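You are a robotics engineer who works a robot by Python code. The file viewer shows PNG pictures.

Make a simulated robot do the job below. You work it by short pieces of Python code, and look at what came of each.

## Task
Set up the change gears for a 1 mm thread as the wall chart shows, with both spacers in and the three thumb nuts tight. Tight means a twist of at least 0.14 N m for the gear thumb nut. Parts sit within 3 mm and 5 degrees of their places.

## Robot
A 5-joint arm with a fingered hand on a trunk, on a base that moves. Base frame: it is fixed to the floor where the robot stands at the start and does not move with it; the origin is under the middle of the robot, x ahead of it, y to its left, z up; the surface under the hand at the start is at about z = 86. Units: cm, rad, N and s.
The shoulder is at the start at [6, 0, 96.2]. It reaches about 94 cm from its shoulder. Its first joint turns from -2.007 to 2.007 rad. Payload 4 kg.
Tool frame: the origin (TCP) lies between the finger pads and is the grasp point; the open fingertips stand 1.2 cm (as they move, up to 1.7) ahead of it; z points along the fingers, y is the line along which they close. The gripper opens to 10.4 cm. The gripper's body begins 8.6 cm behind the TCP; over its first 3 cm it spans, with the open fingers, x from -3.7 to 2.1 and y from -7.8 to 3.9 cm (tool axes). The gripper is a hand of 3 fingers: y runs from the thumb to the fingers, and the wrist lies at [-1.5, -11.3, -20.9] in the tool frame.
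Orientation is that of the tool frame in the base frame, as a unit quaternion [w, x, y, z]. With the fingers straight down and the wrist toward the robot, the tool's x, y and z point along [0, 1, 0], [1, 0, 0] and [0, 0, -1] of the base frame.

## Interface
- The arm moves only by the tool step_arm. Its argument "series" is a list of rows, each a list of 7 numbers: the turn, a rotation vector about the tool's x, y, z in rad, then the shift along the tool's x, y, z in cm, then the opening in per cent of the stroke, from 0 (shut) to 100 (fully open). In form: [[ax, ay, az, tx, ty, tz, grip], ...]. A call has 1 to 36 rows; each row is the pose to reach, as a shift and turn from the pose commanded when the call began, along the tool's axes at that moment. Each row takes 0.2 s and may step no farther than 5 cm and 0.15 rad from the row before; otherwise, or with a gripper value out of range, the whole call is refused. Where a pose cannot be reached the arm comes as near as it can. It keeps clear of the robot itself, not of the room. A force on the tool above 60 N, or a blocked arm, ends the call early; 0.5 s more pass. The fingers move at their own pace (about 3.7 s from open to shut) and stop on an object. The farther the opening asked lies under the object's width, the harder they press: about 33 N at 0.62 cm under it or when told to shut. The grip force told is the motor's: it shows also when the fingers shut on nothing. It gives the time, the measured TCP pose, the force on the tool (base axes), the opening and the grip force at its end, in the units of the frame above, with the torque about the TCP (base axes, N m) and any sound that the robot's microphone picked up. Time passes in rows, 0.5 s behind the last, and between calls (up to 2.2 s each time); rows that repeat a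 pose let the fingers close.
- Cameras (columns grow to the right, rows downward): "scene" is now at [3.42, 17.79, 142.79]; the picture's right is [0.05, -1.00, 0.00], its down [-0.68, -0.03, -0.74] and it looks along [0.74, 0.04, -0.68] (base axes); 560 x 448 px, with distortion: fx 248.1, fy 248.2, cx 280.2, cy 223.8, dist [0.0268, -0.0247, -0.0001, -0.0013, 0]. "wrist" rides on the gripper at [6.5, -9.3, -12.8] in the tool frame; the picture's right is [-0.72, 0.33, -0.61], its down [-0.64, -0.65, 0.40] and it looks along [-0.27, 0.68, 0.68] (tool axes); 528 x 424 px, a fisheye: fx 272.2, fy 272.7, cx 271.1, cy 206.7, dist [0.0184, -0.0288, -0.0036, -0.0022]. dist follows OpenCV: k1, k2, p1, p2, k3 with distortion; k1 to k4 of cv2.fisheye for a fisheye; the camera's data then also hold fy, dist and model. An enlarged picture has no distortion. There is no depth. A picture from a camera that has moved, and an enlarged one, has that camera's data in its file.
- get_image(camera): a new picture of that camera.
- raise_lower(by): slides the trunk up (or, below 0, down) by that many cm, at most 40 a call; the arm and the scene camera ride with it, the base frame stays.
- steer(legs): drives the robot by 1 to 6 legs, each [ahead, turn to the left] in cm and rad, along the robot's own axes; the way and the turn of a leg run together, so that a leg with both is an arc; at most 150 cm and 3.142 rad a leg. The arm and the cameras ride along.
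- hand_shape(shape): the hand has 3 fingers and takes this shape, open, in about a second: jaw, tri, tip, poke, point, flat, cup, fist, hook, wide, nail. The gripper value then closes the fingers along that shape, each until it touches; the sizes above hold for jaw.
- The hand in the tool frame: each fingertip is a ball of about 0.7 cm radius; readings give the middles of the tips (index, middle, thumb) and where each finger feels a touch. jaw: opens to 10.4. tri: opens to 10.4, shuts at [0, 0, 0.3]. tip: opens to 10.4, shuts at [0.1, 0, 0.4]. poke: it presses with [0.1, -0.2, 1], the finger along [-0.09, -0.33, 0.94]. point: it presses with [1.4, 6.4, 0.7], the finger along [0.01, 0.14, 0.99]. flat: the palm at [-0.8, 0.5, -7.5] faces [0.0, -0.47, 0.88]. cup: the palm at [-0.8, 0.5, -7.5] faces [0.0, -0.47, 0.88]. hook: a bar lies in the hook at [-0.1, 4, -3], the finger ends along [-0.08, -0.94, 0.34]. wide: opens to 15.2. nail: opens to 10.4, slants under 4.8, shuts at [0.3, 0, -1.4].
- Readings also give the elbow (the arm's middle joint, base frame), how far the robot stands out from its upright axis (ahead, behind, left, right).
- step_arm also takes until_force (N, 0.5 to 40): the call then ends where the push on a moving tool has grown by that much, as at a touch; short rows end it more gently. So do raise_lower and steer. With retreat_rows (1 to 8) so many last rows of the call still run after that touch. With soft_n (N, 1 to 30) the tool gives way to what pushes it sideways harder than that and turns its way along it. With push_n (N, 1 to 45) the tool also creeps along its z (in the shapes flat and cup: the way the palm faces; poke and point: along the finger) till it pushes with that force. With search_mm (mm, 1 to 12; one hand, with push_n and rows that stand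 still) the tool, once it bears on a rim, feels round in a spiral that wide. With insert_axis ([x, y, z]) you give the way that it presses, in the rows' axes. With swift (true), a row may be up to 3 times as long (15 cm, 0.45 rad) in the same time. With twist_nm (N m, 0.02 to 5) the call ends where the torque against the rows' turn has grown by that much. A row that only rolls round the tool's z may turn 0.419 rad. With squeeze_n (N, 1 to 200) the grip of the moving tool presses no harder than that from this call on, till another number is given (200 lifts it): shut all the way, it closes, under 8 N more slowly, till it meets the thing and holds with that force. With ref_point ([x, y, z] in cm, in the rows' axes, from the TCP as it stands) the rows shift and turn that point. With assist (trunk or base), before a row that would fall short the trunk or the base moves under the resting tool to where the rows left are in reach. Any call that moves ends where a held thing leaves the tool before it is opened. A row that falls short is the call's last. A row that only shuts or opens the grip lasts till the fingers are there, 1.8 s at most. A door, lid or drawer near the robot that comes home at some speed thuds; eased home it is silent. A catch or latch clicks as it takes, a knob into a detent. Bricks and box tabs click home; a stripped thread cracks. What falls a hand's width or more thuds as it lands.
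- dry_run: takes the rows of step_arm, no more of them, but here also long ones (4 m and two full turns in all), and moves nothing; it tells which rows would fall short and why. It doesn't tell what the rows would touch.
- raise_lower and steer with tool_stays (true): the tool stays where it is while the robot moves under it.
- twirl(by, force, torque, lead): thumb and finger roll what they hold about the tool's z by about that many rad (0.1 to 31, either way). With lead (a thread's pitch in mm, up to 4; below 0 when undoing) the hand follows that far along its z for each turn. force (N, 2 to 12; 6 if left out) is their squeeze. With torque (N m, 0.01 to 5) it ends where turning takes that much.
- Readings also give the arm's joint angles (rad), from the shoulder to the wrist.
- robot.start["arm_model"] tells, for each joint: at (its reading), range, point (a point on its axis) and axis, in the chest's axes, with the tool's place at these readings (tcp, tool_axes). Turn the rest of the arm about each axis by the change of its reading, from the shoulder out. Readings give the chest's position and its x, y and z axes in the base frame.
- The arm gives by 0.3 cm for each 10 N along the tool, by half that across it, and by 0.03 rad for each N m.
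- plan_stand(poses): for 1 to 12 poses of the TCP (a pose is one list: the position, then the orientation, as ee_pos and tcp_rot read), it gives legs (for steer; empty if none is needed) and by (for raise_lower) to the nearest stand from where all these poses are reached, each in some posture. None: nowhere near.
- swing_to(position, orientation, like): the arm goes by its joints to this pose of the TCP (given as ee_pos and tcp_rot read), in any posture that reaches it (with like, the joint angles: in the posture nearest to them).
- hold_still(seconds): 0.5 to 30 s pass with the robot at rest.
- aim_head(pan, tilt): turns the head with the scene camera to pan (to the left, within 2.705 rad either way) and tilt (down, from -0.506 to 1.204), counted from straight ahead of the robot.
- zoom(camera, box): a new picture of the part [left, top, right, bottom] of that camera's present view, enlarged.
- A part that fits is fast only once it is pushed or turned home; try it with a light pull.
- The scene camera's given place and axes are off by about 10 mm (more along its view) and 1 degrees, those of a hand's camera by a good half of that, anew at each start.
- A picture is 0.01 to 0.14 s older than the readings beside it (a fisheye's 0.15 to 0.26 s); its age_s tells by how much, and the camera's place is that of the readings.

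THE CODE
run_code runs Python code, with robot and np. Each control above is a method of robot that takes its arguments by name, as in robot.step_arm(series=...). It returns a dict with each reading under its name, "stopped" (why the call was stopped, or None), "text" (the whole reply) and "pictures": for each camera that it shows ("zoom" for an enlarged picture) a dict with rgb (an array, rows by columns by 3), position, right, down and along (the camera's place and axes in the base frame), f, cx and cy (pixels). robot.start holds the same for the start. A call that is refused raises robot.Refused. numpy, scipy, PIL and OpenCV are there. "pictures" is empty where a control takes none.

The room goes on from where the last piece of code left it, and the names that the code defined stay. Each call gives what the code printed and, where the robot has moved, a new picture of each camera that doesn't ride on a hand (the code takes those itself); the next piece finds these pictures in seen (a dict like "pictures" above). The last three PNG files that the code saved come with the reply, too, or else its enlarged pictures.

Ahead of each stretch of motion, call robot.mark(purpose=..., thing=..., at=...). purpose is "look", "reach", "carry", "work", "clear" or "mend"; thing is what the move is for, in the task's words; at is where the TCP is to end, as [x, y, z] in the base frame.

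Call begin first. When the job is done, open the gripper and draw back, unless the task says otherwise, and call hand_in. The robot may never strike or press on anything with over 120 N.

Request:
begin()

```text
The code runs in /workdir/runs/start0.
time_s: 0.0
ee_pos: [26.83, 58.86, 120.35]
tcp_rot: [-0.002, 0.183, 0.983, 0.0]
contact_force: [-0.2, 0.7, -0.4]
moment: [0.0, -0.01, 0.04]
finger_gap: 10.35
finger_force: 0.0
shape: jaw
fingertips: [[0.58, 5.86, 0.35], [-1.09, 5.89, 0.41], [0.0, -5.96, 0.24]]
joint angles: [-1.206, 0.504, 0.0, 0.674, 0.0, 1.319, 0.005]
elbow: [12.78, 18.44, 124.26]
trunk travel left (down, up): [-47.5, 51.5]
robot x, y, heading: [-0.09, 0.32, -0.001]
stands out: [31.4, 28.6, 65.8, 32.6]
chest position: [-0.08, 0.05, 96.11]
chest axes: [[1.0, 0.0, 0.0], [0.0, 1.0, -0.0002], [0.0, 0.0002, 1.0]]
head pan, tilt: [0.051, 0.744]
at 0 s; pictures: scene
```

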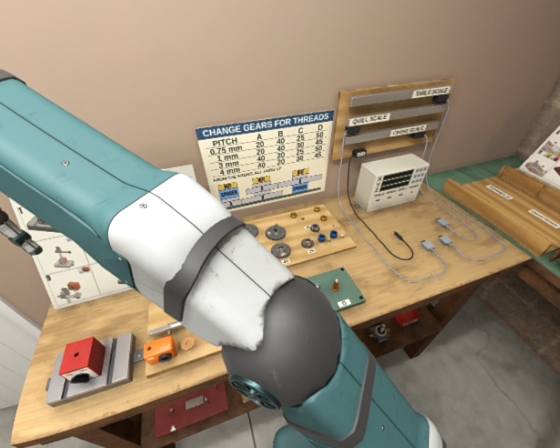

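```python
from PIL import Image
import json
print(robot.start.keys())
print(robot.start['arm_model'])
def save(p,name):
    Image.fromarray(p['rgb']).save(name)
z=robot.zoom(camera='scene',box=[190,100,340,220]); print(z['text']); save(z['pictures']['zoom'],'a.png')
z2=robot.zoom(camera='scene',box=[235,190,385,320]); save(z2['pictures']['zoom'],'b.png')
w=robot.get_image(camera='wrist'); save(w['pictures']['wrist'],'c.png'); print(w['text'])
print({k:v for k,v in w['pictures']['wrist'].items() if k!='rgb'})
print({k:v for k,v in z['pictures']['zoom'].items() if k!='rgb'}, z['pictures']['zoom']['rgb'].shape)
```

```text
dict_keys(['stopped', 'text', 'time_s', 'ee_pos', 'tcp_rot', 'contact_force', 'moment', 'finger_gap', 'finger_force', 'shape', 'fingertips', 'joint angles', 'elbow', 'trunk travel left (down, up)', 'robot x, y, heading', 'stands out', 'chest position', 'chest axes', 'head pan, tilt', 'pictures', 'arm_model'])
{'at': [-1.20585, 0.50388, 0.0, 0.67335, 0.0, 1.3186, 0.00489], 'range': [[-1.95477, 1.95477], [-0.31416, 2.70526], [0.0, 0.0], [0.03491, 2.56563], [0.0, 0.0], [-2.00713, 2.00713], [-3.00197, 3.00197]], 'point': [[6.0, -0.02, -9.99], [6.0, -0.02, 0.01], [7.75, 4.57, 8.92], [13.01, 18.33, 27.93], [16.24, 26.78, 35.73], [24.19, 47.58, 44.99], [25.69, 51.52, 39.4]], 'axis': [[0.0, 0.0002, -1.0], [-0.9342, 0.3569, 0.0001], [0.0, 0.0, 0.0], [-0.9342, 0.3569, 0.0001], [0.0, 0.0, 0.0], [-0.9342, 0.3569, 0.0001], [0.2148, 0.5624, -0.7985]], 'slides': [False, False, False, False, False, False, False], 'tcp': [26.82, 58.74, 24.07], 'tool_axes': [[-0.9328, 0.3604, 0.003], [0.3604, 0.9328, 0.0003], [-0.0027, 0.0013, -1.0]]}
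3.73 times; it has an f, cx and cy of its own
taken
{'position': array([ 17.44,  52.56, 133.16]), 'right': array([0.79  , 0.0444, 0.6116]), 'down': array([ 0.3613, -0.8395, -0.4058]), 'along': array([ 0.4953,  0.5416, -0.6792]), 'f': 272.2, 'cx': 271.1, 'cy': 206.7, 'fy': 272.7, 'dist': array([ 0.0184, -0.0288, -0.0036, -0.0022]), 'model': 'fisheye', 'age_s': 0.169}
{'position': array([  3.42,  17.79, 142.79]), 'right': array([ 5.070e-02, -9.987e-01,  2.000e-04]), 'down': array([-0.6759, -0.0345, -0.7362]), 'along': array([ 0.7352,  0.0372, -0.6768]), 'f': 926.6, 'cx': 336.0, 'cy': 459.6, 'age_s': 0.024} (445, 560, 3)
at 0 s; pictures: a.png, b.png, c.png
```

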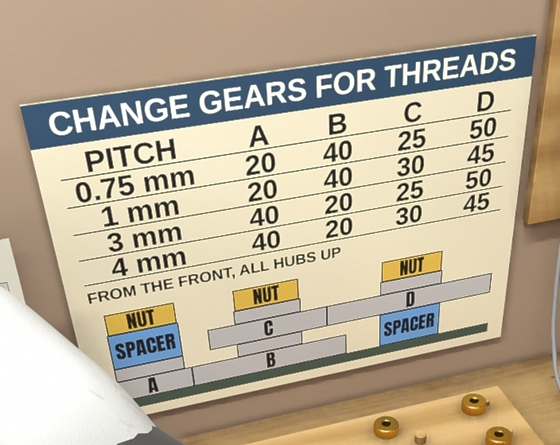

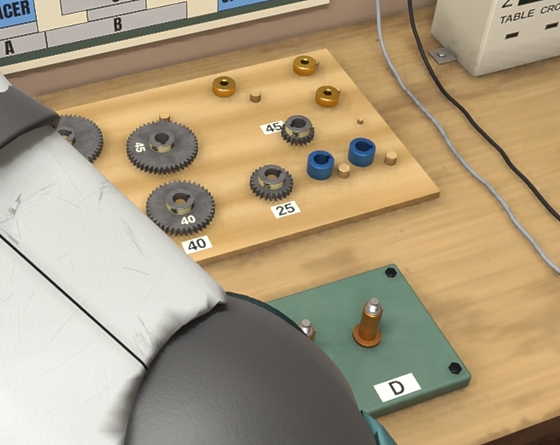

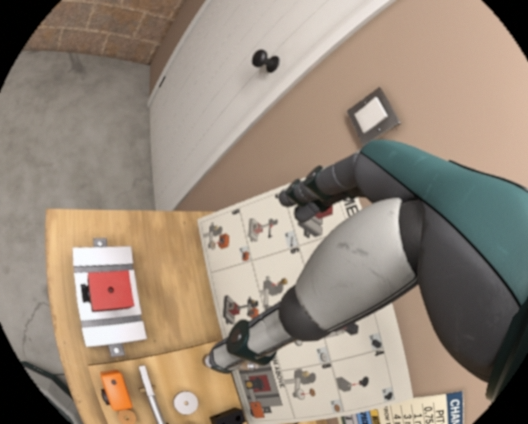

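```python
def zm(box,name,cam='scene',scale=2):
    z=robot.zoom(camera=cam,box=box); p=z['pictures']['zoom']
    im=Image.fromarray(p['rgb']); 
    if scale!=1: im=im.resize((im.width*scale,im.height*scale),Image.BICUBIC)
    im.save(name); return p
pa=zm([240,205,320,269],'a.png')
pb=zm([285,195,355,251],'b.png')
pc=zm([305,260,375,316],'c.png')
```

```text
at 0 s; pictures: a.png, b.png, c.png
```

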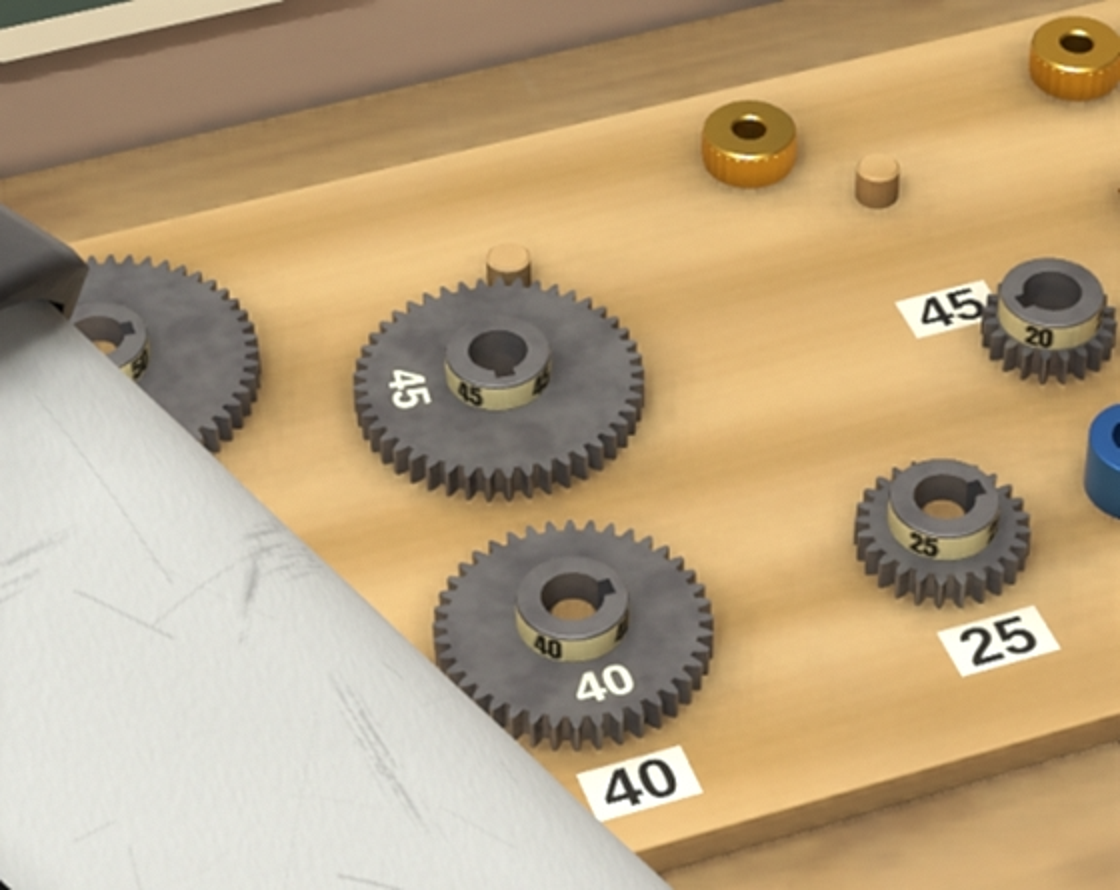

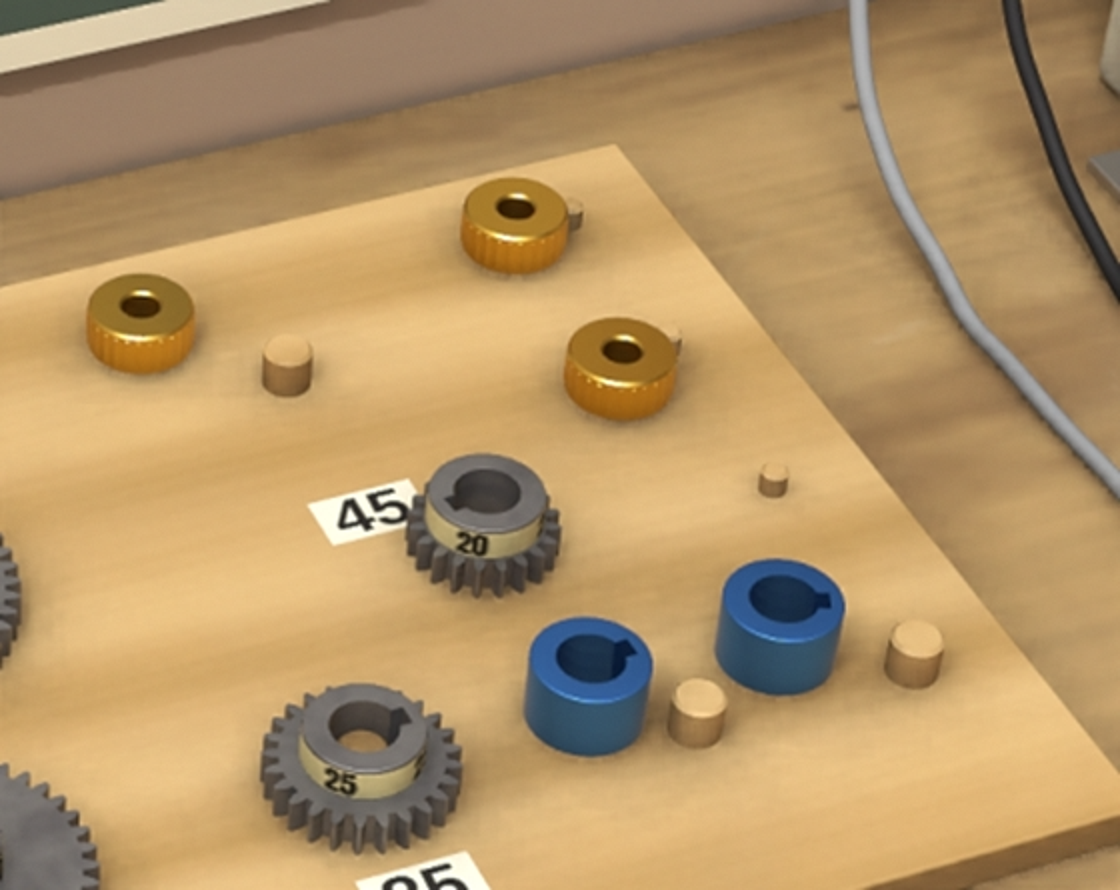

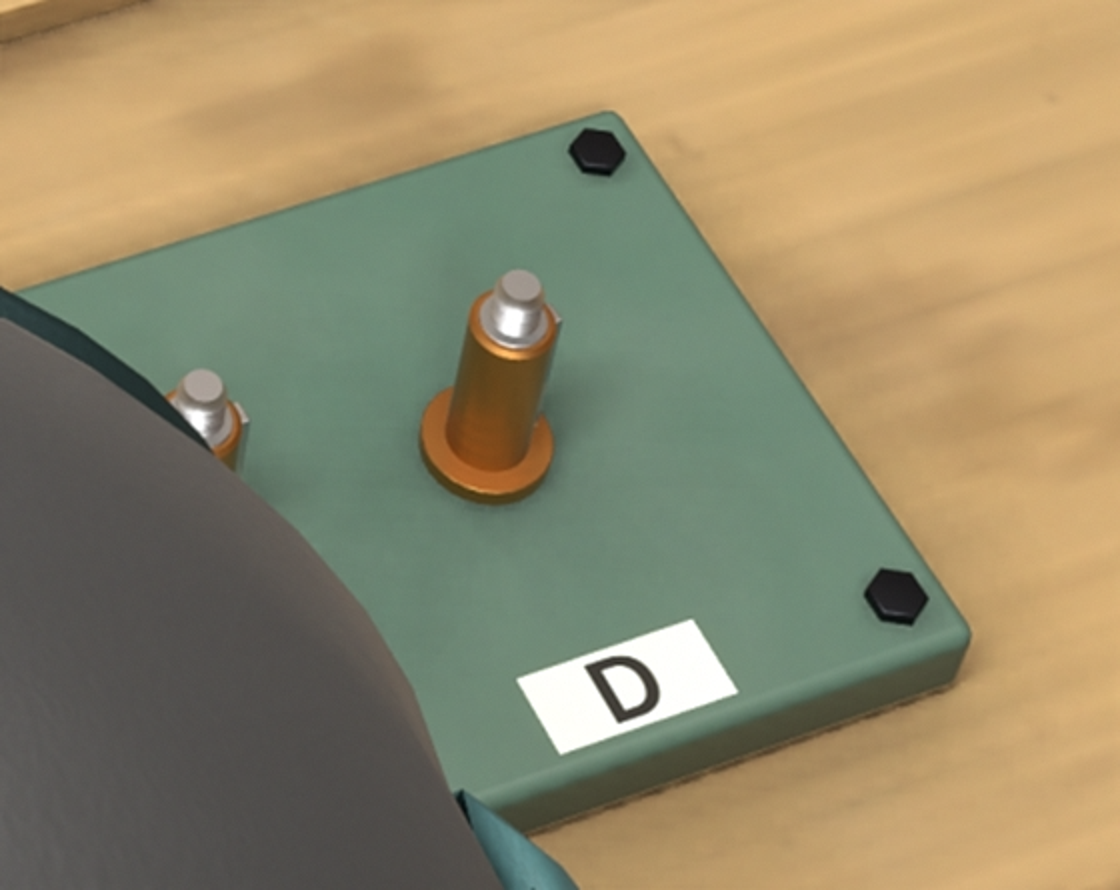

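```python
import cv2
from scipy.spatial.transform import Rotation as Rot
np.set_printoptions(precision=3,suppress=True,linewidth=150)
def ray(p,u,v):
    fy=p.get('fy',p['f'])
    K=np.array([[p['f'],0,p['cx']],[0,fy,p['cy']],[0,0,1.]])
    pt=np.array([[[u,v]]],float)
    if 'dist' in p and p.get('model')=='fisheye':
        x,y=cv2.fisheye.undistortPoints(pt,K,np.array(p['dist'],float)).ravel()
    elif 'dist' in p:
        x,y=cv2.undistortPoints(pt,K,np.array(p['dist'],float)).ravel()
    else: x,y=(u-p['cx'])/p['f'],(v-p['cy'])/fy
    d=x*np.array(p['right'])+y*np.array(p['down'])+np.array(p['along'])
    return np.array(p['position'],float),d/np.linalg.norm(d)
def onz(p,u,v,z,s=1):
    o,d=ray(p,(u+0.5)/s-0.5,(v+0.5)/s-0.5); return o+d*(z-o[2])/d[2]
for n,p,u,v,z in [('45',pa,498,351,89),('40',pa,572,592,89),('25',pa,943,493,89),('20',pb,487,490,89),('sp1',pb,590,656,89),('sp2',pb,783,597,89),('n1',pb,140,305,88),('n2',pb,515,207,88),('n3',pb,622,349,88),('Dbase',pc,487,440,87.5),('Dtop',pc,519,288,92),('Btop',pc,203,387,92),('pl1',pc,615,110,87.2),('pl2',pc,972,632,87.2),('pl3',pc,490,800,87.2),('45L',pa,353,385,88),('45R',pa,645,372,88),('tray',pb,615,144,87),('wall',pb,0,200,86),('wall',pb,840,8,86)]:
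    print(n,onz(p,u,v,z,2))
s0=robot.start['pictures']['scene']
for uv in [(533,258),(350,325),(230,375),(10,440)]: print(onz(s0,*uv,86))
```

```text
45 [58.837 22.047 89.   ]
40 [51.716 20.042 89.   ]
25 [54.957 12.239 89.   ]
20 [61.475  9.546 89.   ]
sp1 [56.918  7.831 89.   ]
sp2 [58.718  3.979 89.   ]
n1 [67.997 16.498 88.   ]
n2 [71.748  8.289 88.   ]
n3 [67.081  6.31  88.   ]
Dbase [40.029  5.436 87.5  ]
Dtop [39.781  5.65  92.   ]
Btop [37.757 10.587 92.   ]
pl1 [47.038  2.391 87.2  ]
pl2 [37.135 -1.782 87.2  ]
pl3 [33.929  6.028 87.2  ]
45L [58.601 25.319 88.   ]
45R [59.355 18.759 88.   ]
tray [75.406  5.7   87.   ]
wall [73.898 19.689 86.   ]
wall [82.336 -0.379 86.   ]
[ 54.03  -54.354  86.   ]
[31.067  2.836 86.   ]
[19.423 28.744 86.   ]
[ 5.657 66.112 86.   ]
at 0 s; pictures: none, as the robot has not moved
```

```python
p1=zm([190,290,330,400],'a.png','wrist')
p2=zm([265,150,375,240],'b.png','wrist')
p3=zm([200,320,480,424],'c.png','wrist')
import inspect
print([m for m in dir(robot) if not m.startswith('_')])
```

```text
['Refused', 'start']
at 0 s; pictures: a.png, b.png, c.png
```

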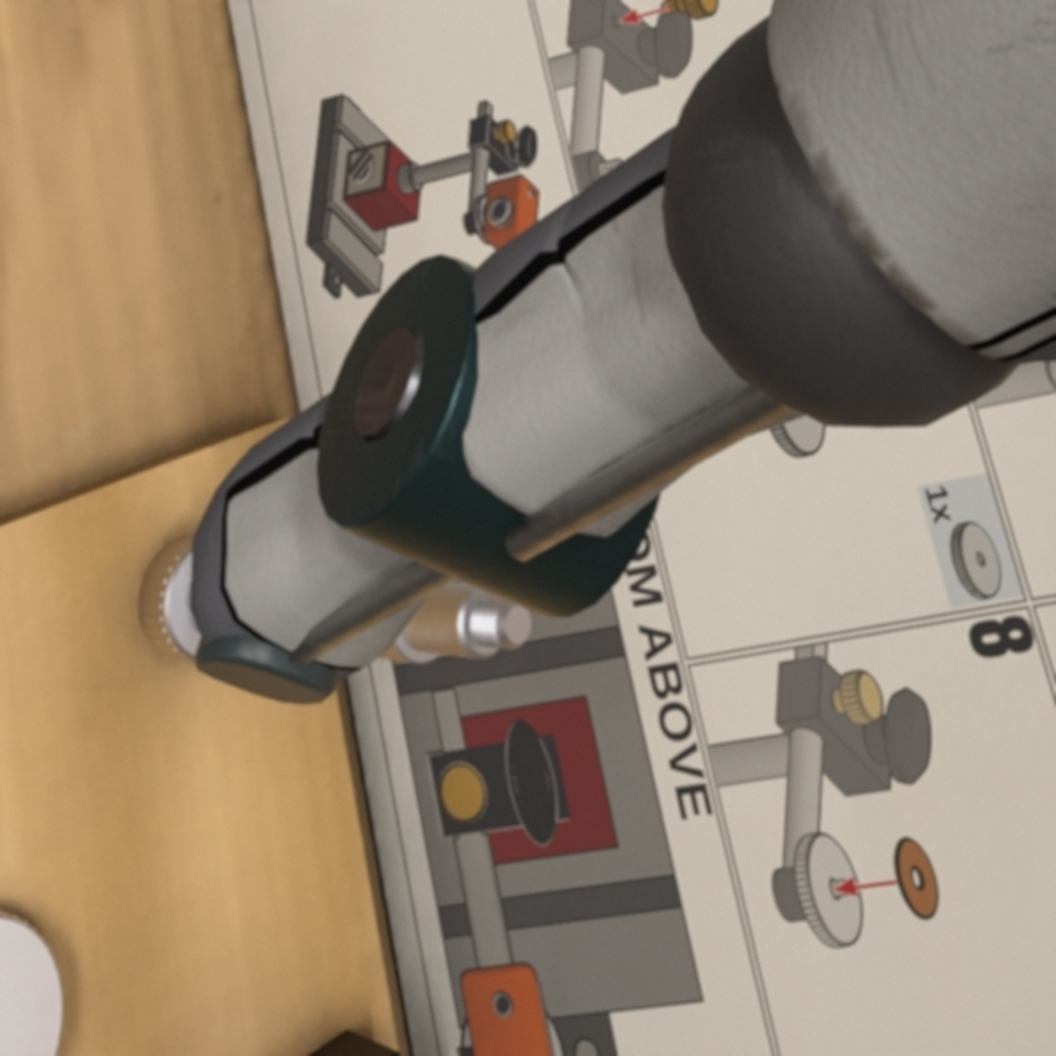

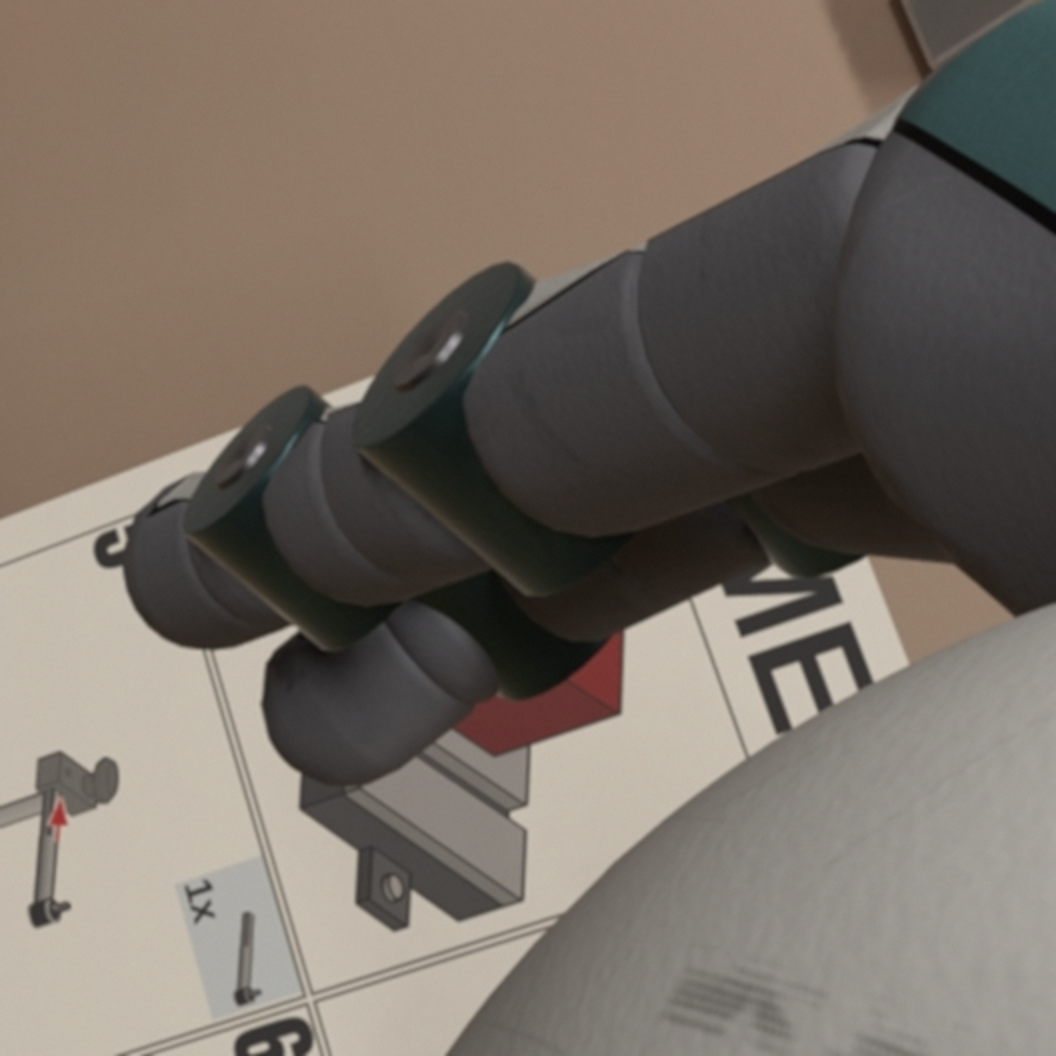

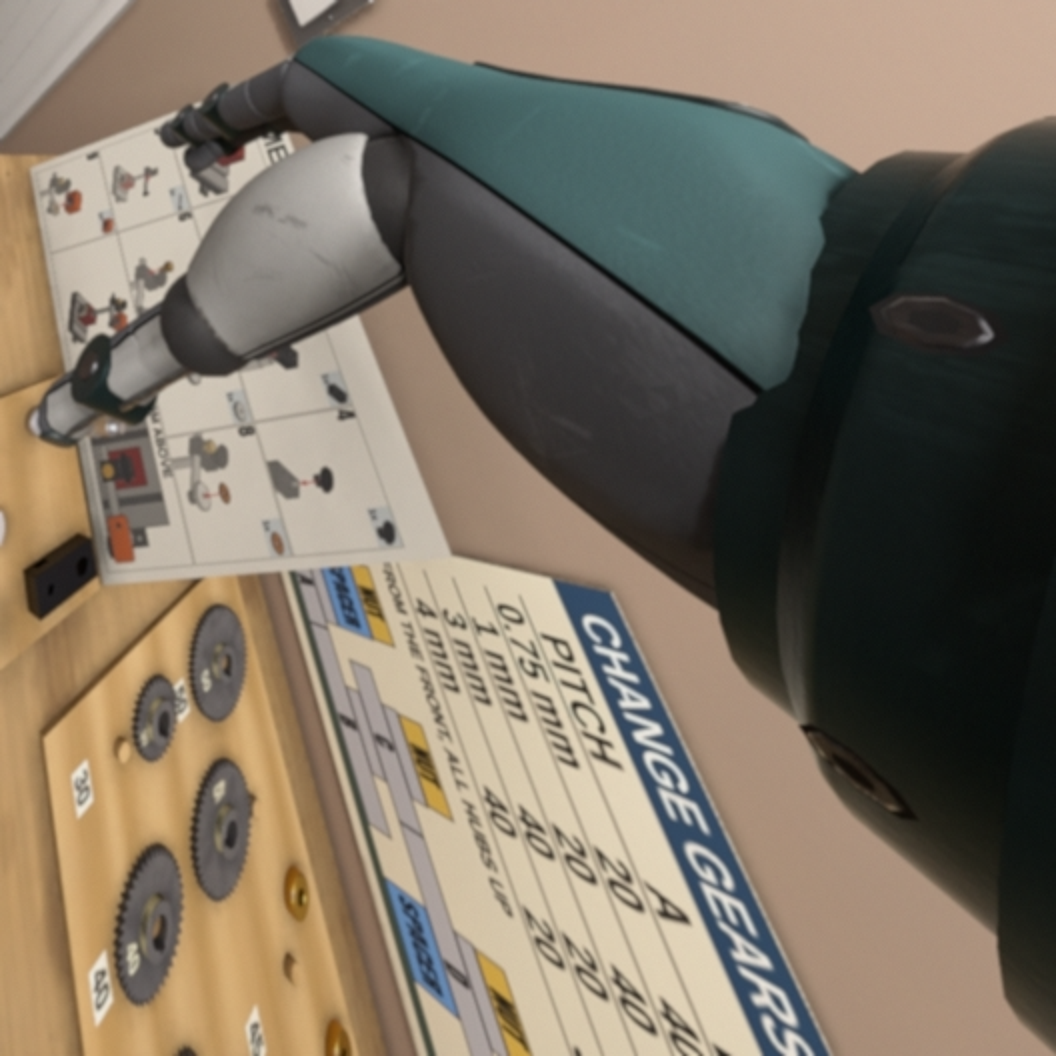

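```python
def q2R(q): return Rot.from_quat([q[1],q[2],q[3],q[0]]).as_matrix()
def R2q(R):
    q=Rot.from_matrix(R).as_quat(); return [q[3],q[0],q[1],q[2]]
SH=np.array([5.92,0.03])
def yaw_at(p):
    d=np.array(p[:2])-SH; return np.arctan2(d[1],d[0])-np.arcsin(1.52/np.linalg.norm(d))
def Rdown(p):
    a=yaw_at(p); c,s=np.cos(a),np.sin(a)
    return np.array([[-s,c,0],[c,s,0],[0,0,-1.]])
S={'r':robot.start,'P':np.array(robot.start['ee_pos'],float),'R':q2R(robot.start['tcp_rot']),'g':100.}
LOG=[]
def show(r):
    R=q2R(r['tcp_rot']); e=Rot.from_matrix(Rdown(r['ee_pos']).T@R).as_rotvec()
    print('t',r['time_s'],'pos',r['ee_pos'],'cmd',S['P'],'rerr',e,'F',r['contact_force'],'M',r['moment'],'gap',r['finger_gap'],'ff',r['finger_force'],'stop',r['stopped'])
    std={'stopped','text','time_s','ee_pos','tcp_rot','contact_force','moment','finger_gap','finger_force','shape','joint angles','elbow','trunk travel left (down, up)','robot x, y, heading','stands out','chest position','chest axes','head pan, tilt','pictures'}
    for k in r:
        if k not in std: print('   ',k,':',np.array(r[k]).tolist() if k=='fingertips' else r[k])
def mkrows(Ps,Gs,Rs=None):
    rows=[]
    for i,(p,g) in enumerate(zip(Ps,Gs)):
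        R=Rdown(p) if Rs is None else Rs[i]
        rows.append([*map(float,Rot.from_matrix(S['R'].T@R).as_rotvec()),*map(float,S['R'].T@(np.array(p)-S['P'])),float(g)])
    return rows
def path(wps,step=4.0,blend=2.0,nmin=2):
    W=[S['P'].copy()]+[np.array(w,float) for w in wps]
    pts=[W[0]]
    for i in range(1,len(W)-1):
        a,b,c=W[i-1],W[i],W[i+1]
        la,lc=np.linalg.norm(a-b),np.linalg.norm(c-b)
        bl=blend[i-1] if hasattr(blend,'__len__') else blend
        p0=b+(a-b)/la*min(bl,la*.5); p2=b+(c-b)/lc*min(bl*1.5,lc*.5)
        for t in np.linspace(0,1,12): pts.append((1-t)**2*p0+2*t*(1-t)*b+t*t*p2)
    pts.append(W[-1]); pts=np.array(pts)
    s=np.r_[0,np.cumsum(np.linalg.norm(np.diff(pts,axis=0),axis=1))]
    n=int(max(nmin,np.ceil(s[-1]*1.571/step)))
    u=(1-np.cos(np.pi*np.arange(1,n+1)/n))/2*s[-1]
    return np.stack([np.interp(u,s,pts[:,k]) for k in range(3)],1)
def run(Ps,Gs,Rs=None,quiet=False,**kw):
    r=robot.step_arm(series=mkrows(Ps,Gs,Rs),**kw)
    S['r']=r; S['g']=float(Gs[-1]); LOG.append({k:v for k,v in r.items() if k!='pictures'})
    if r['stopped'] is None and not any(k in kw for k in('push_n','soft_n')):
        S['P']=np.array(Ps[-1],float); S['R']=Rdown(Ps[-1]) if Rs is None else Rs[-1]
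    else: resync(r)
    if not quiet: show(r)
    return r
def resync(r):
    S['r']=r; S['P']=np.array(r['ee_pos'],float); S['R']=Rdown(S['P'])
def go(wps,g=None,step=4.0,blend=2.0,nmin=2,**kw):
    Ps=path(wps,step,blend,nmin); g=S['g'] if g is None else g
    return run(Ps,[g]*len(Ps),**kw)
Ps=path([[44,22,112],[52,4,101]],blend=10)
print(len(Ps)); print(robot.dry_run(series=mkrows(Ps,[50]*len(Ps)))['text'])
poses=[[*p,*R2q(Rdown(p))] for p in ([36,15,89],[36,15,99],[40,5.5,89],[72,8.3,87.8],[72,8.3,98],[50,30,88])]
print(robot.plan_stand(poses=poses)['text'])
```

```text
26
every row is in reach
fingertips at the last pose, as now bent (base frame): [[57.7, 4.8, 100.7], [57.9, 3.1, 100.6], [46.1, 3.6, 100.7]]
legs: []
by: 40.0
at 0 s; pictures: scene
```

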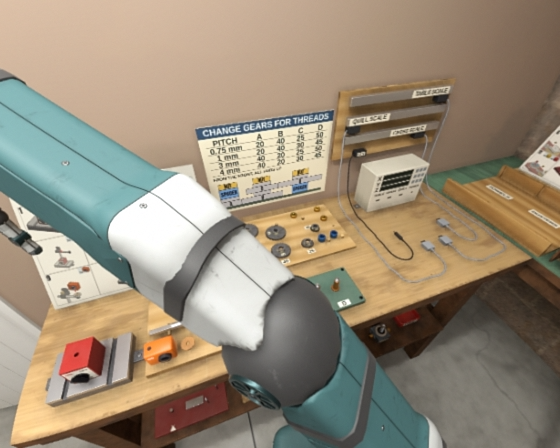

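```python
for p in ([36,15,89],[36,15,92],[36,15,99],[37.7,10.6,88.5],[40,5.5,89],[72,8.3,87.8],[72,8.3,98],[50,30,88],[58.7,4,88]):
    print(p, robot.plan_stand(poses=[[*p,*R2q(Rdown(p))]])['text'].replace('\n',' '), '|', robot.dry_run(series=mkrows([np.array(p,float)],[50]))['text'].split('\n')[0])
```

```text
[36, 15, 89] legs: [] by: 30.0 | would fall short: row 1 (row 1: the arm can't take that pose from this posture; short by 45.9 cm and 0.681 rad; the last pose is in reach with the trunk moved by 30.0 cm; with assist the robot looks for a place from which the rows are in reach)
[36, 15, 92] legs: [[0.0, 0.464], [-16.77, 0.0], [0.0, -0.464]] by: 0.0 | would fall short: row 1 (row 1: the arm can't take that pose from this posture; short by 44.5 cm and 0.681 rad; the last pose is in reach with the trunk moved by 35.0 cm; with assist the robot looks for a place from which the rows are in reach)
[36, 15, 99] legs: [[0.0, 0.464], [-16.77, 0.0], [0.0, -0.464]] by: 0.0 | would fall short: row 1 (row 1: the arm can't take that pose from this posture; short by 42.1 cm and 0.681 rad; the last pose is in reach with the trunk moved by -35.0 cm; with assist the robot looks for a place from which the rows are in reach)
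[37.7, 10.6, 88.5] legs: [] by: 30.0 | would fall short: row 1 (row 1: the arm can't take that pose from this posture; short by 51.4 cm and 0.838 rad; the last pose is in reach with the trunk moved by 30.0 cm; with assist the robot looks for a place from which the rows are in reach)
[40, 5.5, 89] legs: [[-7.5, 0.0]] by: 0.0 | would fall short: row 1 (row 1: the arm can't take that pose from this posture; short by 57.1 cm and 1.012 rad; the last pose is in reach with the trunk moved by 30.0 cm; with assist the robot looks for a place from which the rows are in reach)
[72, 8.3, 87.8] legs: [] by: 10.0 | every row is in reach
[72, 8.3, 98] legs: [[7.5, 0.0]] by: 0.0 | every row is in reach
[50, 30, 88] legs: [] by: 0.0 | every row is in reach
[58.7, 4, 88] legs: [] by: 0.0 | would fall short: row 1 (row 1: the arm can't take that pose from this posture; short by 54.4 cm and 0.908 rad; another posture of the arm reaches the last pose; with assist the robot looks for a place from which the rows are in reach)
at 0 s; pictures: scene
```

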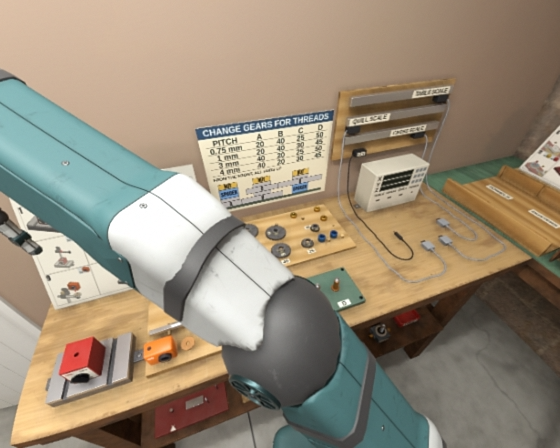

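```python
from scipy.optimize import least_squares
AM=robot.start['arm_model']
def fk(q):
    R=np.eye(3); t=np.zeros(3); pts=[]
    for i in range(7):
        ax=np.array(AM['axis'][i]); pt=np.array(AM['point'][i])
        pts.append(R@pt+t)
        if np.linalg.norm(ax)<.5: continue
        Ri=Rot.from_rotvec(ax/np.linalg.norm(ax)*(q[i]-AM['at'][i])).as_matrix()
        t=t+R@(pt-Ri@pt); R=R@Ri
    return R@np.array(AM['tcp'])+t, R@np.array(AM['tool_axes']).T, pts
def ik(p,chest):
    def f(x):
        q=[x[0],x[1],0,x[2],0,x[3],x[4]]; P,R,_=fk(q)
        return np.r_[P+chest-p,30*R[:2,2]]
    s=least_squares(f,[-.2,.5,1.5,1,0]); return s.x,np.abs(s.fun).max()
for ch in ([0,0,96.1],[-7,0,96.1],[0,0,88],[-5,0,96.1]):
    print(ch)
    for p in ([36,15,88.5],[36,15,99],[40,5.5,89],[72,8.3,87.8],[72,8.3,96],[50,30,88]):
        print('  ',p,*ik(np.array(p,float),np.array(ch,float)))
```

```text
[0, 0, 96.1]
   [36, 15, 88.5] [-0.419 -0.326  2.598  0.224 -0.   ] 3.8554048842343036e-11
   [36, 15, 99] [-0.419 -0.488  2.387  0.596 -0.   ] 2.1316282072803006e-14
   [40, 5.5, 89] [-0.117 -0.307  2.567  0.236 -0.   ] 8.341771717823576e-12
   [72, 8.3, 87.8] [-0.103  0.595  1.466  0.435 -0.   ] 1.4210854715202004e-14
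   [72, 8.3, 96] [-0.103  0.521  1.345  0.63  -0.   ] 2.842170943040401e-14
   [50, 30, 88] [-0.57   0.245  2.     0.251 -0.   ] 1.3002932064409833e-12
[-7, 0, 96.1]
   [36, 15, 88.5] [-0.348 -0.121  2.42   0.197 -0.   ] 1.4210854715202004e-14
   [36, 15, 99] [-0.348 -0.278  2.233  0.541 -0.   ] 6.210143510543276e-12
   [40, 5.5, 89] [-0.097 -0.089  2.371  0.214 -0.   ] 1.5987211554602254e-14
   [72, 8.3, 87.8] [-0.093  0.818  1.08   0.598 -0.   ] 1.4210854715202004e-14
   [72, 8.3, 96] [-0.093  0.777  0.92   0.799 -0.   ] 2.8421709430404007e-13
   [50, 30, 88] [-0.507  0.395  1.78   0.321 -0.   ] 5.684341886080802e-14
[0, 0, 88]
   [36, 15, 88.5] [-0.419 -0.465  2.442  0.519 -0.   ] 1.4210854715202004e-14
   [36, 15, 99] [-0.419 -0.516  2.176  0.836 -0.   ] 1.4210854715202004e-14
   [40, 5.5, 89] [-0.117 -0.439  2.411  0.525 -0.   ] 1.4210854715202004e-14
   [72, 8.3, 87.8] [-0.103  0.522  1.347  0.627 -0.   ] 2.842170943040401e-14
   [72, 8.3, 96] [-0.103  0.499  1.152  0.845 -0.   ] 1.4210854715202004e-14
   [50, 30, 88] [-0.57   0.139  1.886  0.471 -0.   ] 3.126388037344441e-13
[-5, 0, 96.1]
   [36, 15, 88.5] [-0.366 -0.177  2.474  0.199 -0.   ] 2.5579538487363607e-13
   [36, 15, 99] [-0.366 -0.336  2.28   0.552 -0.   ] 1.680007244431181e-10
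   [40, 5.5, 89] [-0.102 -0.148  2.429  0.215 -0.   ] 5.684341886080802e-14
   [72, 8.3, 87.8] [-0.096  0.748  1.204  0.544 -0.   ] 3.552713678800501e-15
   [72, 8.3, 96] [-0.096  0.694  1.063  0.739 -0.   ] 1.7763568394002505e-14
   [50, 30, 88] [-0.523  0.351  1.846  0.299 -0.   ] 9.947598300641403e-14
at 0 s; pictures: none, as the robot has not moved
```

```python
pw=w['pictures']['wrist']
fl=[onz(pw,u,v,0) for u,v in [(30,52),(90,55),(148,66),(155,205)]]
print(fl)
for p in ([36,15,88.5],[36,15,99],[72,8.3,87.8],[72,8.3,96]): print(p,ik(np.array(p,float),np.array([-8,0,96.1]))[0])
if min(np.linalg.norm(f[:2]) for f in fl)>70:
    robot.mark(purpose='reach',thing='spacer (stand where tray and studs are both in reach)',at=[58.7,4,88])
    r=robot.steer(legs=[[-8,0]]); print(r['text'])
    r=robot.hand_shape(shape='tip'); print(r['text'])
```

```text
[array([-103.411,  195.043,    0.   ]), array([-54.47 , 216.413,   0.   ]), array([ -9.201, 233.793,   0.   ]), array([ 36.271, 126.148,   0.   ])]
[36, 15, 88.5] [-0.34  -0.094  2.393  0.197 -0.   ]
[36, 15, 99] [-0.34  -0.249  2.209  0.536 -0.   ]
[72, 8.3, 87.8] [-0.092  0.857  1.01   0.629 -0.   ]
[72, 8.3, 96] [-0.092  0.824  0.837  0.834 -0.   ]
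time_s: 1.5
ee_pos: [18.91, 58.77, 120.24]
tcp_rot: [-0.002, 0.183, 0.983, 0.0]
contact_force: [0.0, -1.0, 0.0]
moment: [0.04, 0.05, 0.01]
finger_gap: 10.35
finger_force: 0.1
shape: jaw
fingertips: [[0.58, 5.86, 0.35], [-1.09, 5.89, 0.41], [0.0, -5.96, 0.24]]
joint angles: [-1.206, 0.504, 0.0, 0.674, 0.0, 1.318, 0.005]
elbow: [5.01, 18.35, 124.07]
trunk travel left (down, up): [-47.5, 51.5]
robot x, y, heading: [-8.14, 0.14, -0.005]
stands out: [31.5, 28.6, 65.8, 32.6]
chest position: [-7.89, 0.06, 96.21]
chest axes: [[1.0, 0.0, -0.0002], [0.0, 1.0, -0.0002], [0.0002, 0.0002, 1.0]]
head pan, tilt: [0.051, 0.744]
time_s: 2.4
ee_pos: [18.89, 58.77, 120.25]
tcp_rot: [-0.002, 0.183, 0.983, 0.0]
contact_force: [-0.1, 1.1, -0.8]
moment: [0.02, -0.01, 0.01]
finger_gap: 9.78
finger_force: 0.0
shape: tip
fingertips: [[0.0, 5.78, 0.26], [-0.88, -0.36, -4.27], [0.0, -5.96, 0.24]]
joint angles: [-1.206, 0.504, 0.0, 0.674, 0.0, 1.318, 0.005]
elbow: [5.01, 18.35, 124.07]
trunk travel left (down, up): [-47.5, 51.5]
robot x, y, heading: [-8.13, 0.14, -0.005]
stands out: [30.7, 28.6, 65.3, 32.6]
chest position: [-7.9, 0.06, 96.21]
chest axes: [[1.0, 0.0001, 0.0], [-0.0001, 1.0, -0.0002], [0.0, 0.0002, 1.0]]
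head pan, tilt: [0.051, 0.744]
at 3 s; pictures: scene
```

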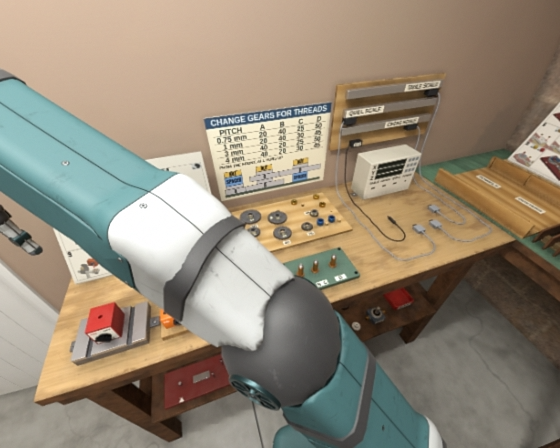

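```python
SH=np.array([-7.9+6,0.04])
S['r']=r; S['P']=np.array(r['ee_pos'],float); S['R']=q2R(r['tcp_rot'])
sA=zm([280,235,365,303],'a.png')
sB=zm([230,195,305,255],'b.png')
sC=zm([285,183,350,235],'c.png')
print({k:v for k,v in sA.items() if k!='rgb'})
```

```text
{'position': array([ -4.51,  17.79, 142.79]), 'right': array([ 0.051, -0.999,  0.   ]), 'down': array([-0.676, -0.035, -0.736]), 'along': array([ 0.735,  0.037, -0.677]), 'f': 1629.1, 'cx': 2.4, 'cy': -73.4, 'age_s': 0.032}
at 6 s; pictures: a.png, b.png, c.png
```

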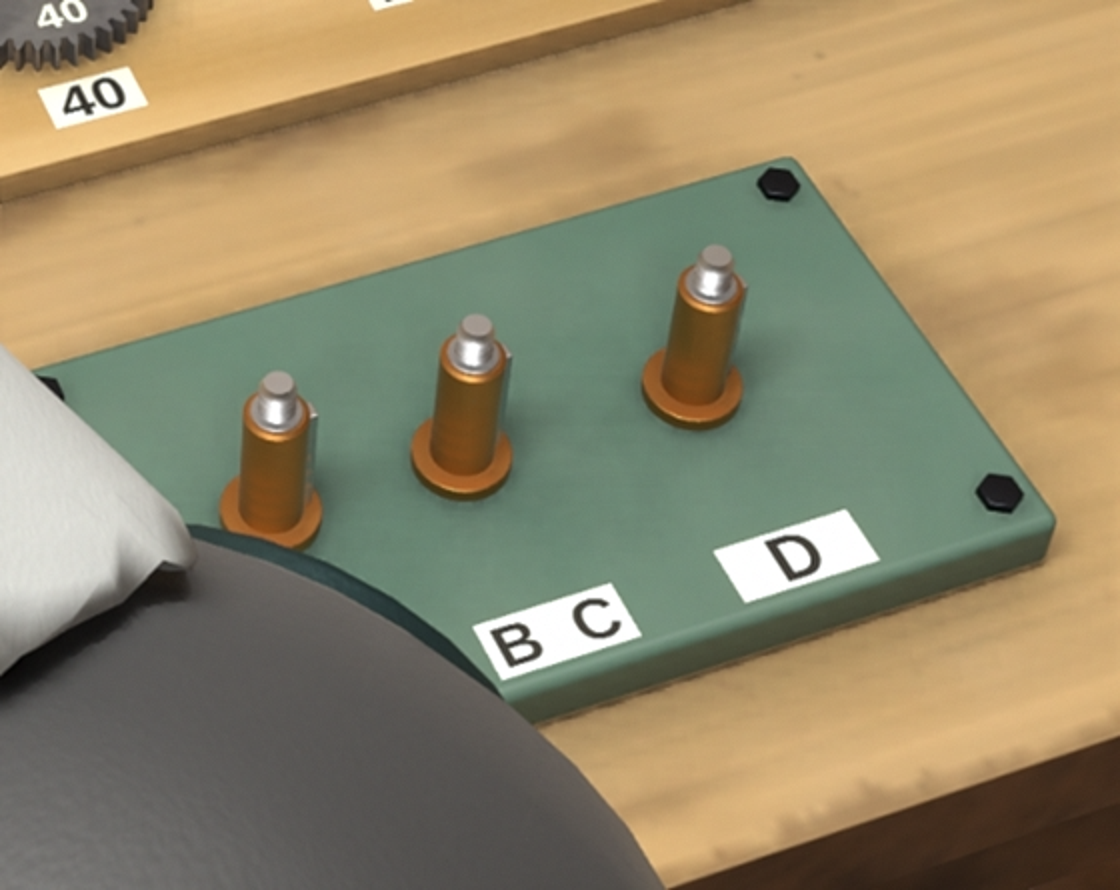

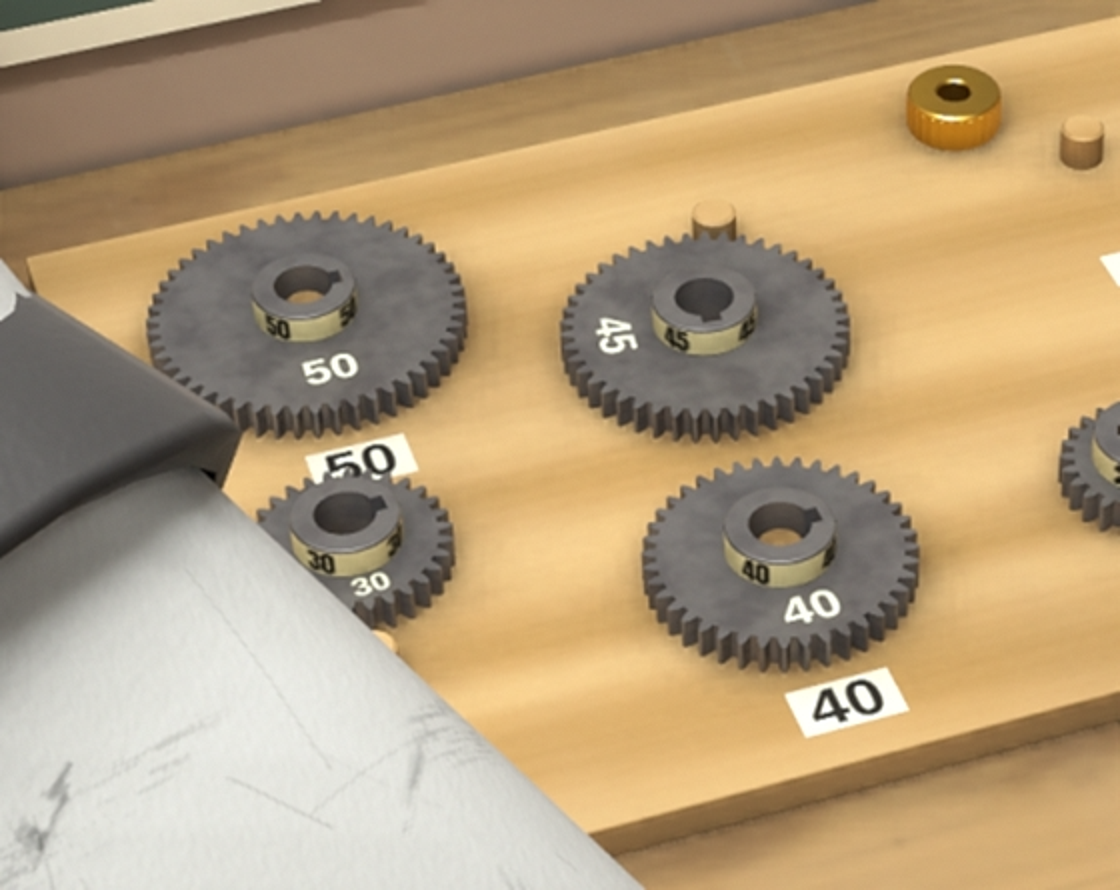

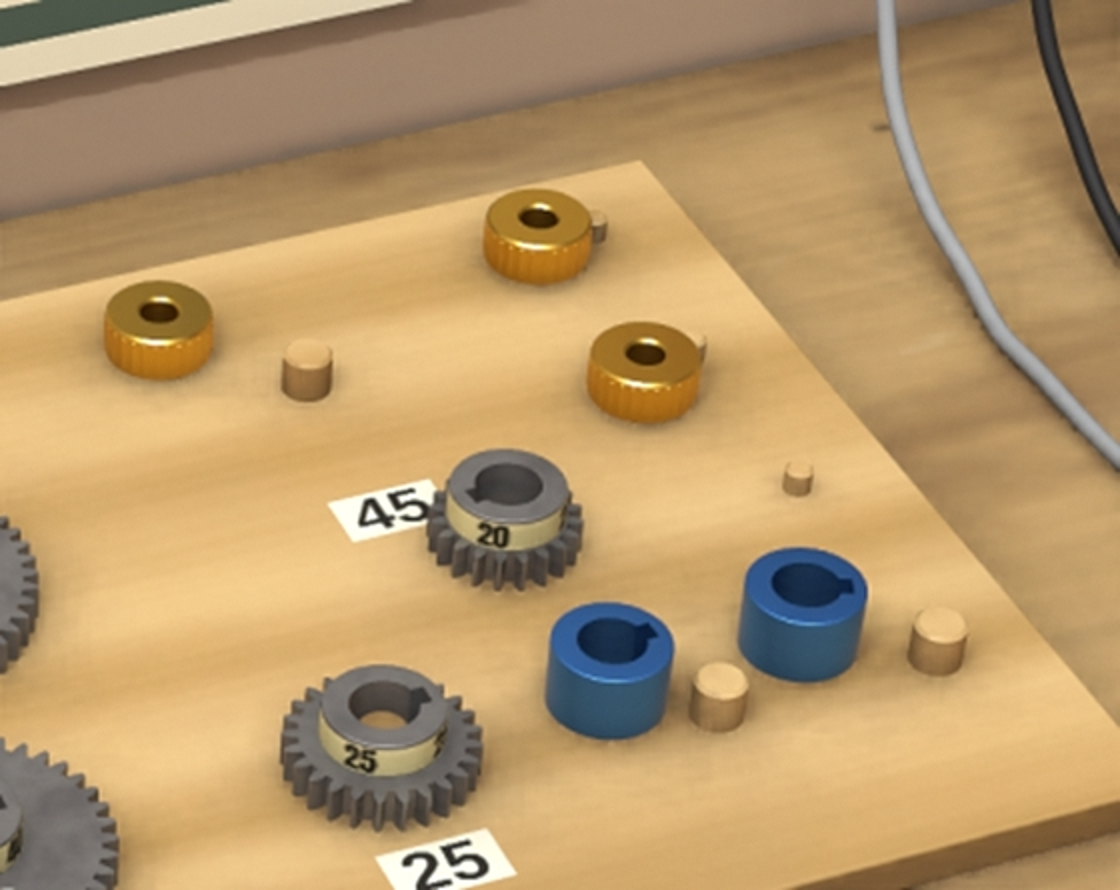

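```python
def ray2(p,u,v,s=2): return ray(p,(u+0.5)/s-0.5,(v+0.5)/s-0.5)
def tri(obs):
    A=np.zeros((3,3)); b=np.zeros(3); rs=[ray2(*o) for o in obs]
    for o,d in rs: M=np.eye(3)-np.outer(d,d); A+=M; b+=M@o
    X=np.linalg.solve(A,b); return X,np.array([np.linalg.norm(np.cross(X-o,d)) for o,d in rs])
for n,o in {'45':[(pa,498,351),(sB,704,296)],'40':[(pa,572,592),(sB,779,522)],'20':[(pb,487,490),(sC,508,483)],'sp1':[(pb,590,656),(sC,612,639)],'sp2':[(pb,783,597),(sC,805,583)],'n1':[(pb,140,305),(sC,159,311)],'n2':[(pb,515,207),(sC,538,216)],'n3':[(pb,622,349),(sC,645,352)],'Dtop':[(pc,519,287),(sA,716,257)],'Btop':[(pc,203,386),(sA,477,326)],'bolt':[(pc,897,595),(sA,1000,491)],'bolt2':[(pc,598,150),(sA,778,183)],'lab':[(pa,683,746),(sB,893,668)]}.items(): print(n,*tri(o))
def ang(p,c,k,z):
    a=onz(p,*c,z,2); b=onz(p,*k,z,2); d=b-a; return np.degrees(np.arctan2(d[1],d[0])).round(1),np.linalg.norm(d).round(2)
print('key45',ang(pa,(498,351),(505,375),88.6)); print('key40',ang(pa,(572,592),(612,583),88.6)); print('key25',ang(pb,(363,722),(409,712),88.6))
print('key20',ang(pb,(487,490),(445,501),88.6)); print('sp1',ang(pb,(590,656),(633,644),88.6)); print('sp2',ang(pb,(783,597),(830,599),88.6)); print('30',ang(sB,(346,514),(383,502),88.6))
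print('plate dir',ang(sA,(278,385),(716,257),92), ang(sA,(278,385),(477,326),92))
print('sp dia',ang(pb,(528,656),(652,656),88.6),'bore',ang(pb,(556,656),(625,656),88.6),'nut',ang(pb,(567,349),(677,349),88),'sleeve',ang(pc,(469,322),(556,326),91),'thr',ang(pc,(494,295),(544,295),92))
```

```text
45 [63.287 22.347 84.676] [0.042 0.042]
40 [56.139 20.206 84.07 ] [0.042 0.042]
20 [66.721  8.767 84.144] [0.034 0.034]
sp1 [61.652  6.906 84.247] [0.044 0.044]
sp2 [63.491  2.763 84.363] [0.025 0.025]
n1 [73.589 16.329 83.255] [0.057 0.057]
n2 [77.32   7.477 83.538] [0.037 0.037]
n3 [72.436  5.317 83.396] [0.028 0.028]
Dtop [42.237  4.79  88.607] [0.046 0.046]
Btop [40.123 10.051 88.534] [0.043 0.043]
bolt [39.345 -1.64  84.587] [0.03 0.03]
bolt2 [48.611  1.918 84.012] [0.023 0.023]
lab [52.51  17.531 83.181] [0.081 0.081]
key45 (np.float64(-164.9), np.float64(0.79))
key40 (np.float64(-70.3), np.float64(0.88))
key25 (np.float64(-70.8), np.float64(0.93))
key20 (np.float64(113.2), np.float64(0.93))
sp1 (np.float64(-66.6), np.float64(0.93))
sp2 (np.float64(-90.6), np.float64(0.91))
30 (np.float64(-61.2), np.float64(0.84))
plate dir (np.float64(-67.4), np.float64(9.66)) (np.float64(-67.1), np.float64(4.31))
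sp dia (np.float64(-87.1), np.float64(2.38)) bore (np.float64(-87.1), np.float64(1.33)) nut (np.float64(-87.1), np.float64(2.32)) sleeve (np.float64(-90.2), np.float64(1.34)) thr (np.float64(-87.1), np.float64(0.76))
at 6 s; pictures: none, as the robot has not moved
```

```python
b=onz(p1,175,600,87,2); o,d=ray2(p1,515,625); t=np.dot(b[:2]-o[:2],d[:2])/np.dot(d[:2],d[:2]); print('post',b,o+t*d)
robot.mark(purpose='reach',thing='spacer for stud D',at=[57,7.8,88])
r=go([[33,22,113],[42,9,100]],g=42,blend=12)
print(r['text'])
W1=robot.get_image(camera='wrist')['pictures']['wrist']; Image.fromarray(W1['rgb']).resize((1056,848),Image.BICUBIC).save('a.png')
```

```text
post [39.018 51.992 87.   ] [ 39.019  52.019 102.141]
t 11.6 pos [42.01, 9.16, 99.92] cmd [ 42.   9. 100.] rerr [0.001 0.002 0.004] F [-0.6, 0.7, 0.2] M [-0.04, 0.01, -0.03] gap 4.28 ff 0.0 stop None
    fingertips : [[-0.02, 2.92, 0.49], [-0.94, -0.39, -4.69], [0.01, -3.07, 0.25]]
    joints allow a turn about the tool's z of : [0.0, 0.0]
time_s: 11.6
ee_pos: [42.01, 9.16, 99.92]
tcp_rot: [-0.001, 0.646, 0.764, 0.0]
contact_force: [-0.6, 0.7, 0.2]
moment: [-0.04, 0.01, -0.03]
finger_gap: 4.28
finger_force: 0.0
shape: tip
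fingertips: [[-0.02, 2.92, 0.49], [-0.94, -0.39, -4.69], [0.01, -3.07, 0.25]]
joint angles: [-0.169, -0.136, 0.0, 2.079, 0.0, 0.555, 0.003]
elbow: [-3.07, -0.15, 130.18]
joints allow a turn about the tool's z of: [0.0, 0.0]
trunk travel left (down, up): [-47.5, 51.5]
robot x, y, heading: [-8.14, 0.14, -0.005]
stands out: [55.0, 28.6, 32.6, 32.6]
chest position: [-7.9, 0.05, 96.21]
chest axes: [[1.0, 0.0, -0.0001], [0.0, 1.0, -0.0001], [0.0001, 0.0001, 1.0]]
head pan, tilt: [0.051, 0.744]
at 12 s; pictures: scene, a.png
```

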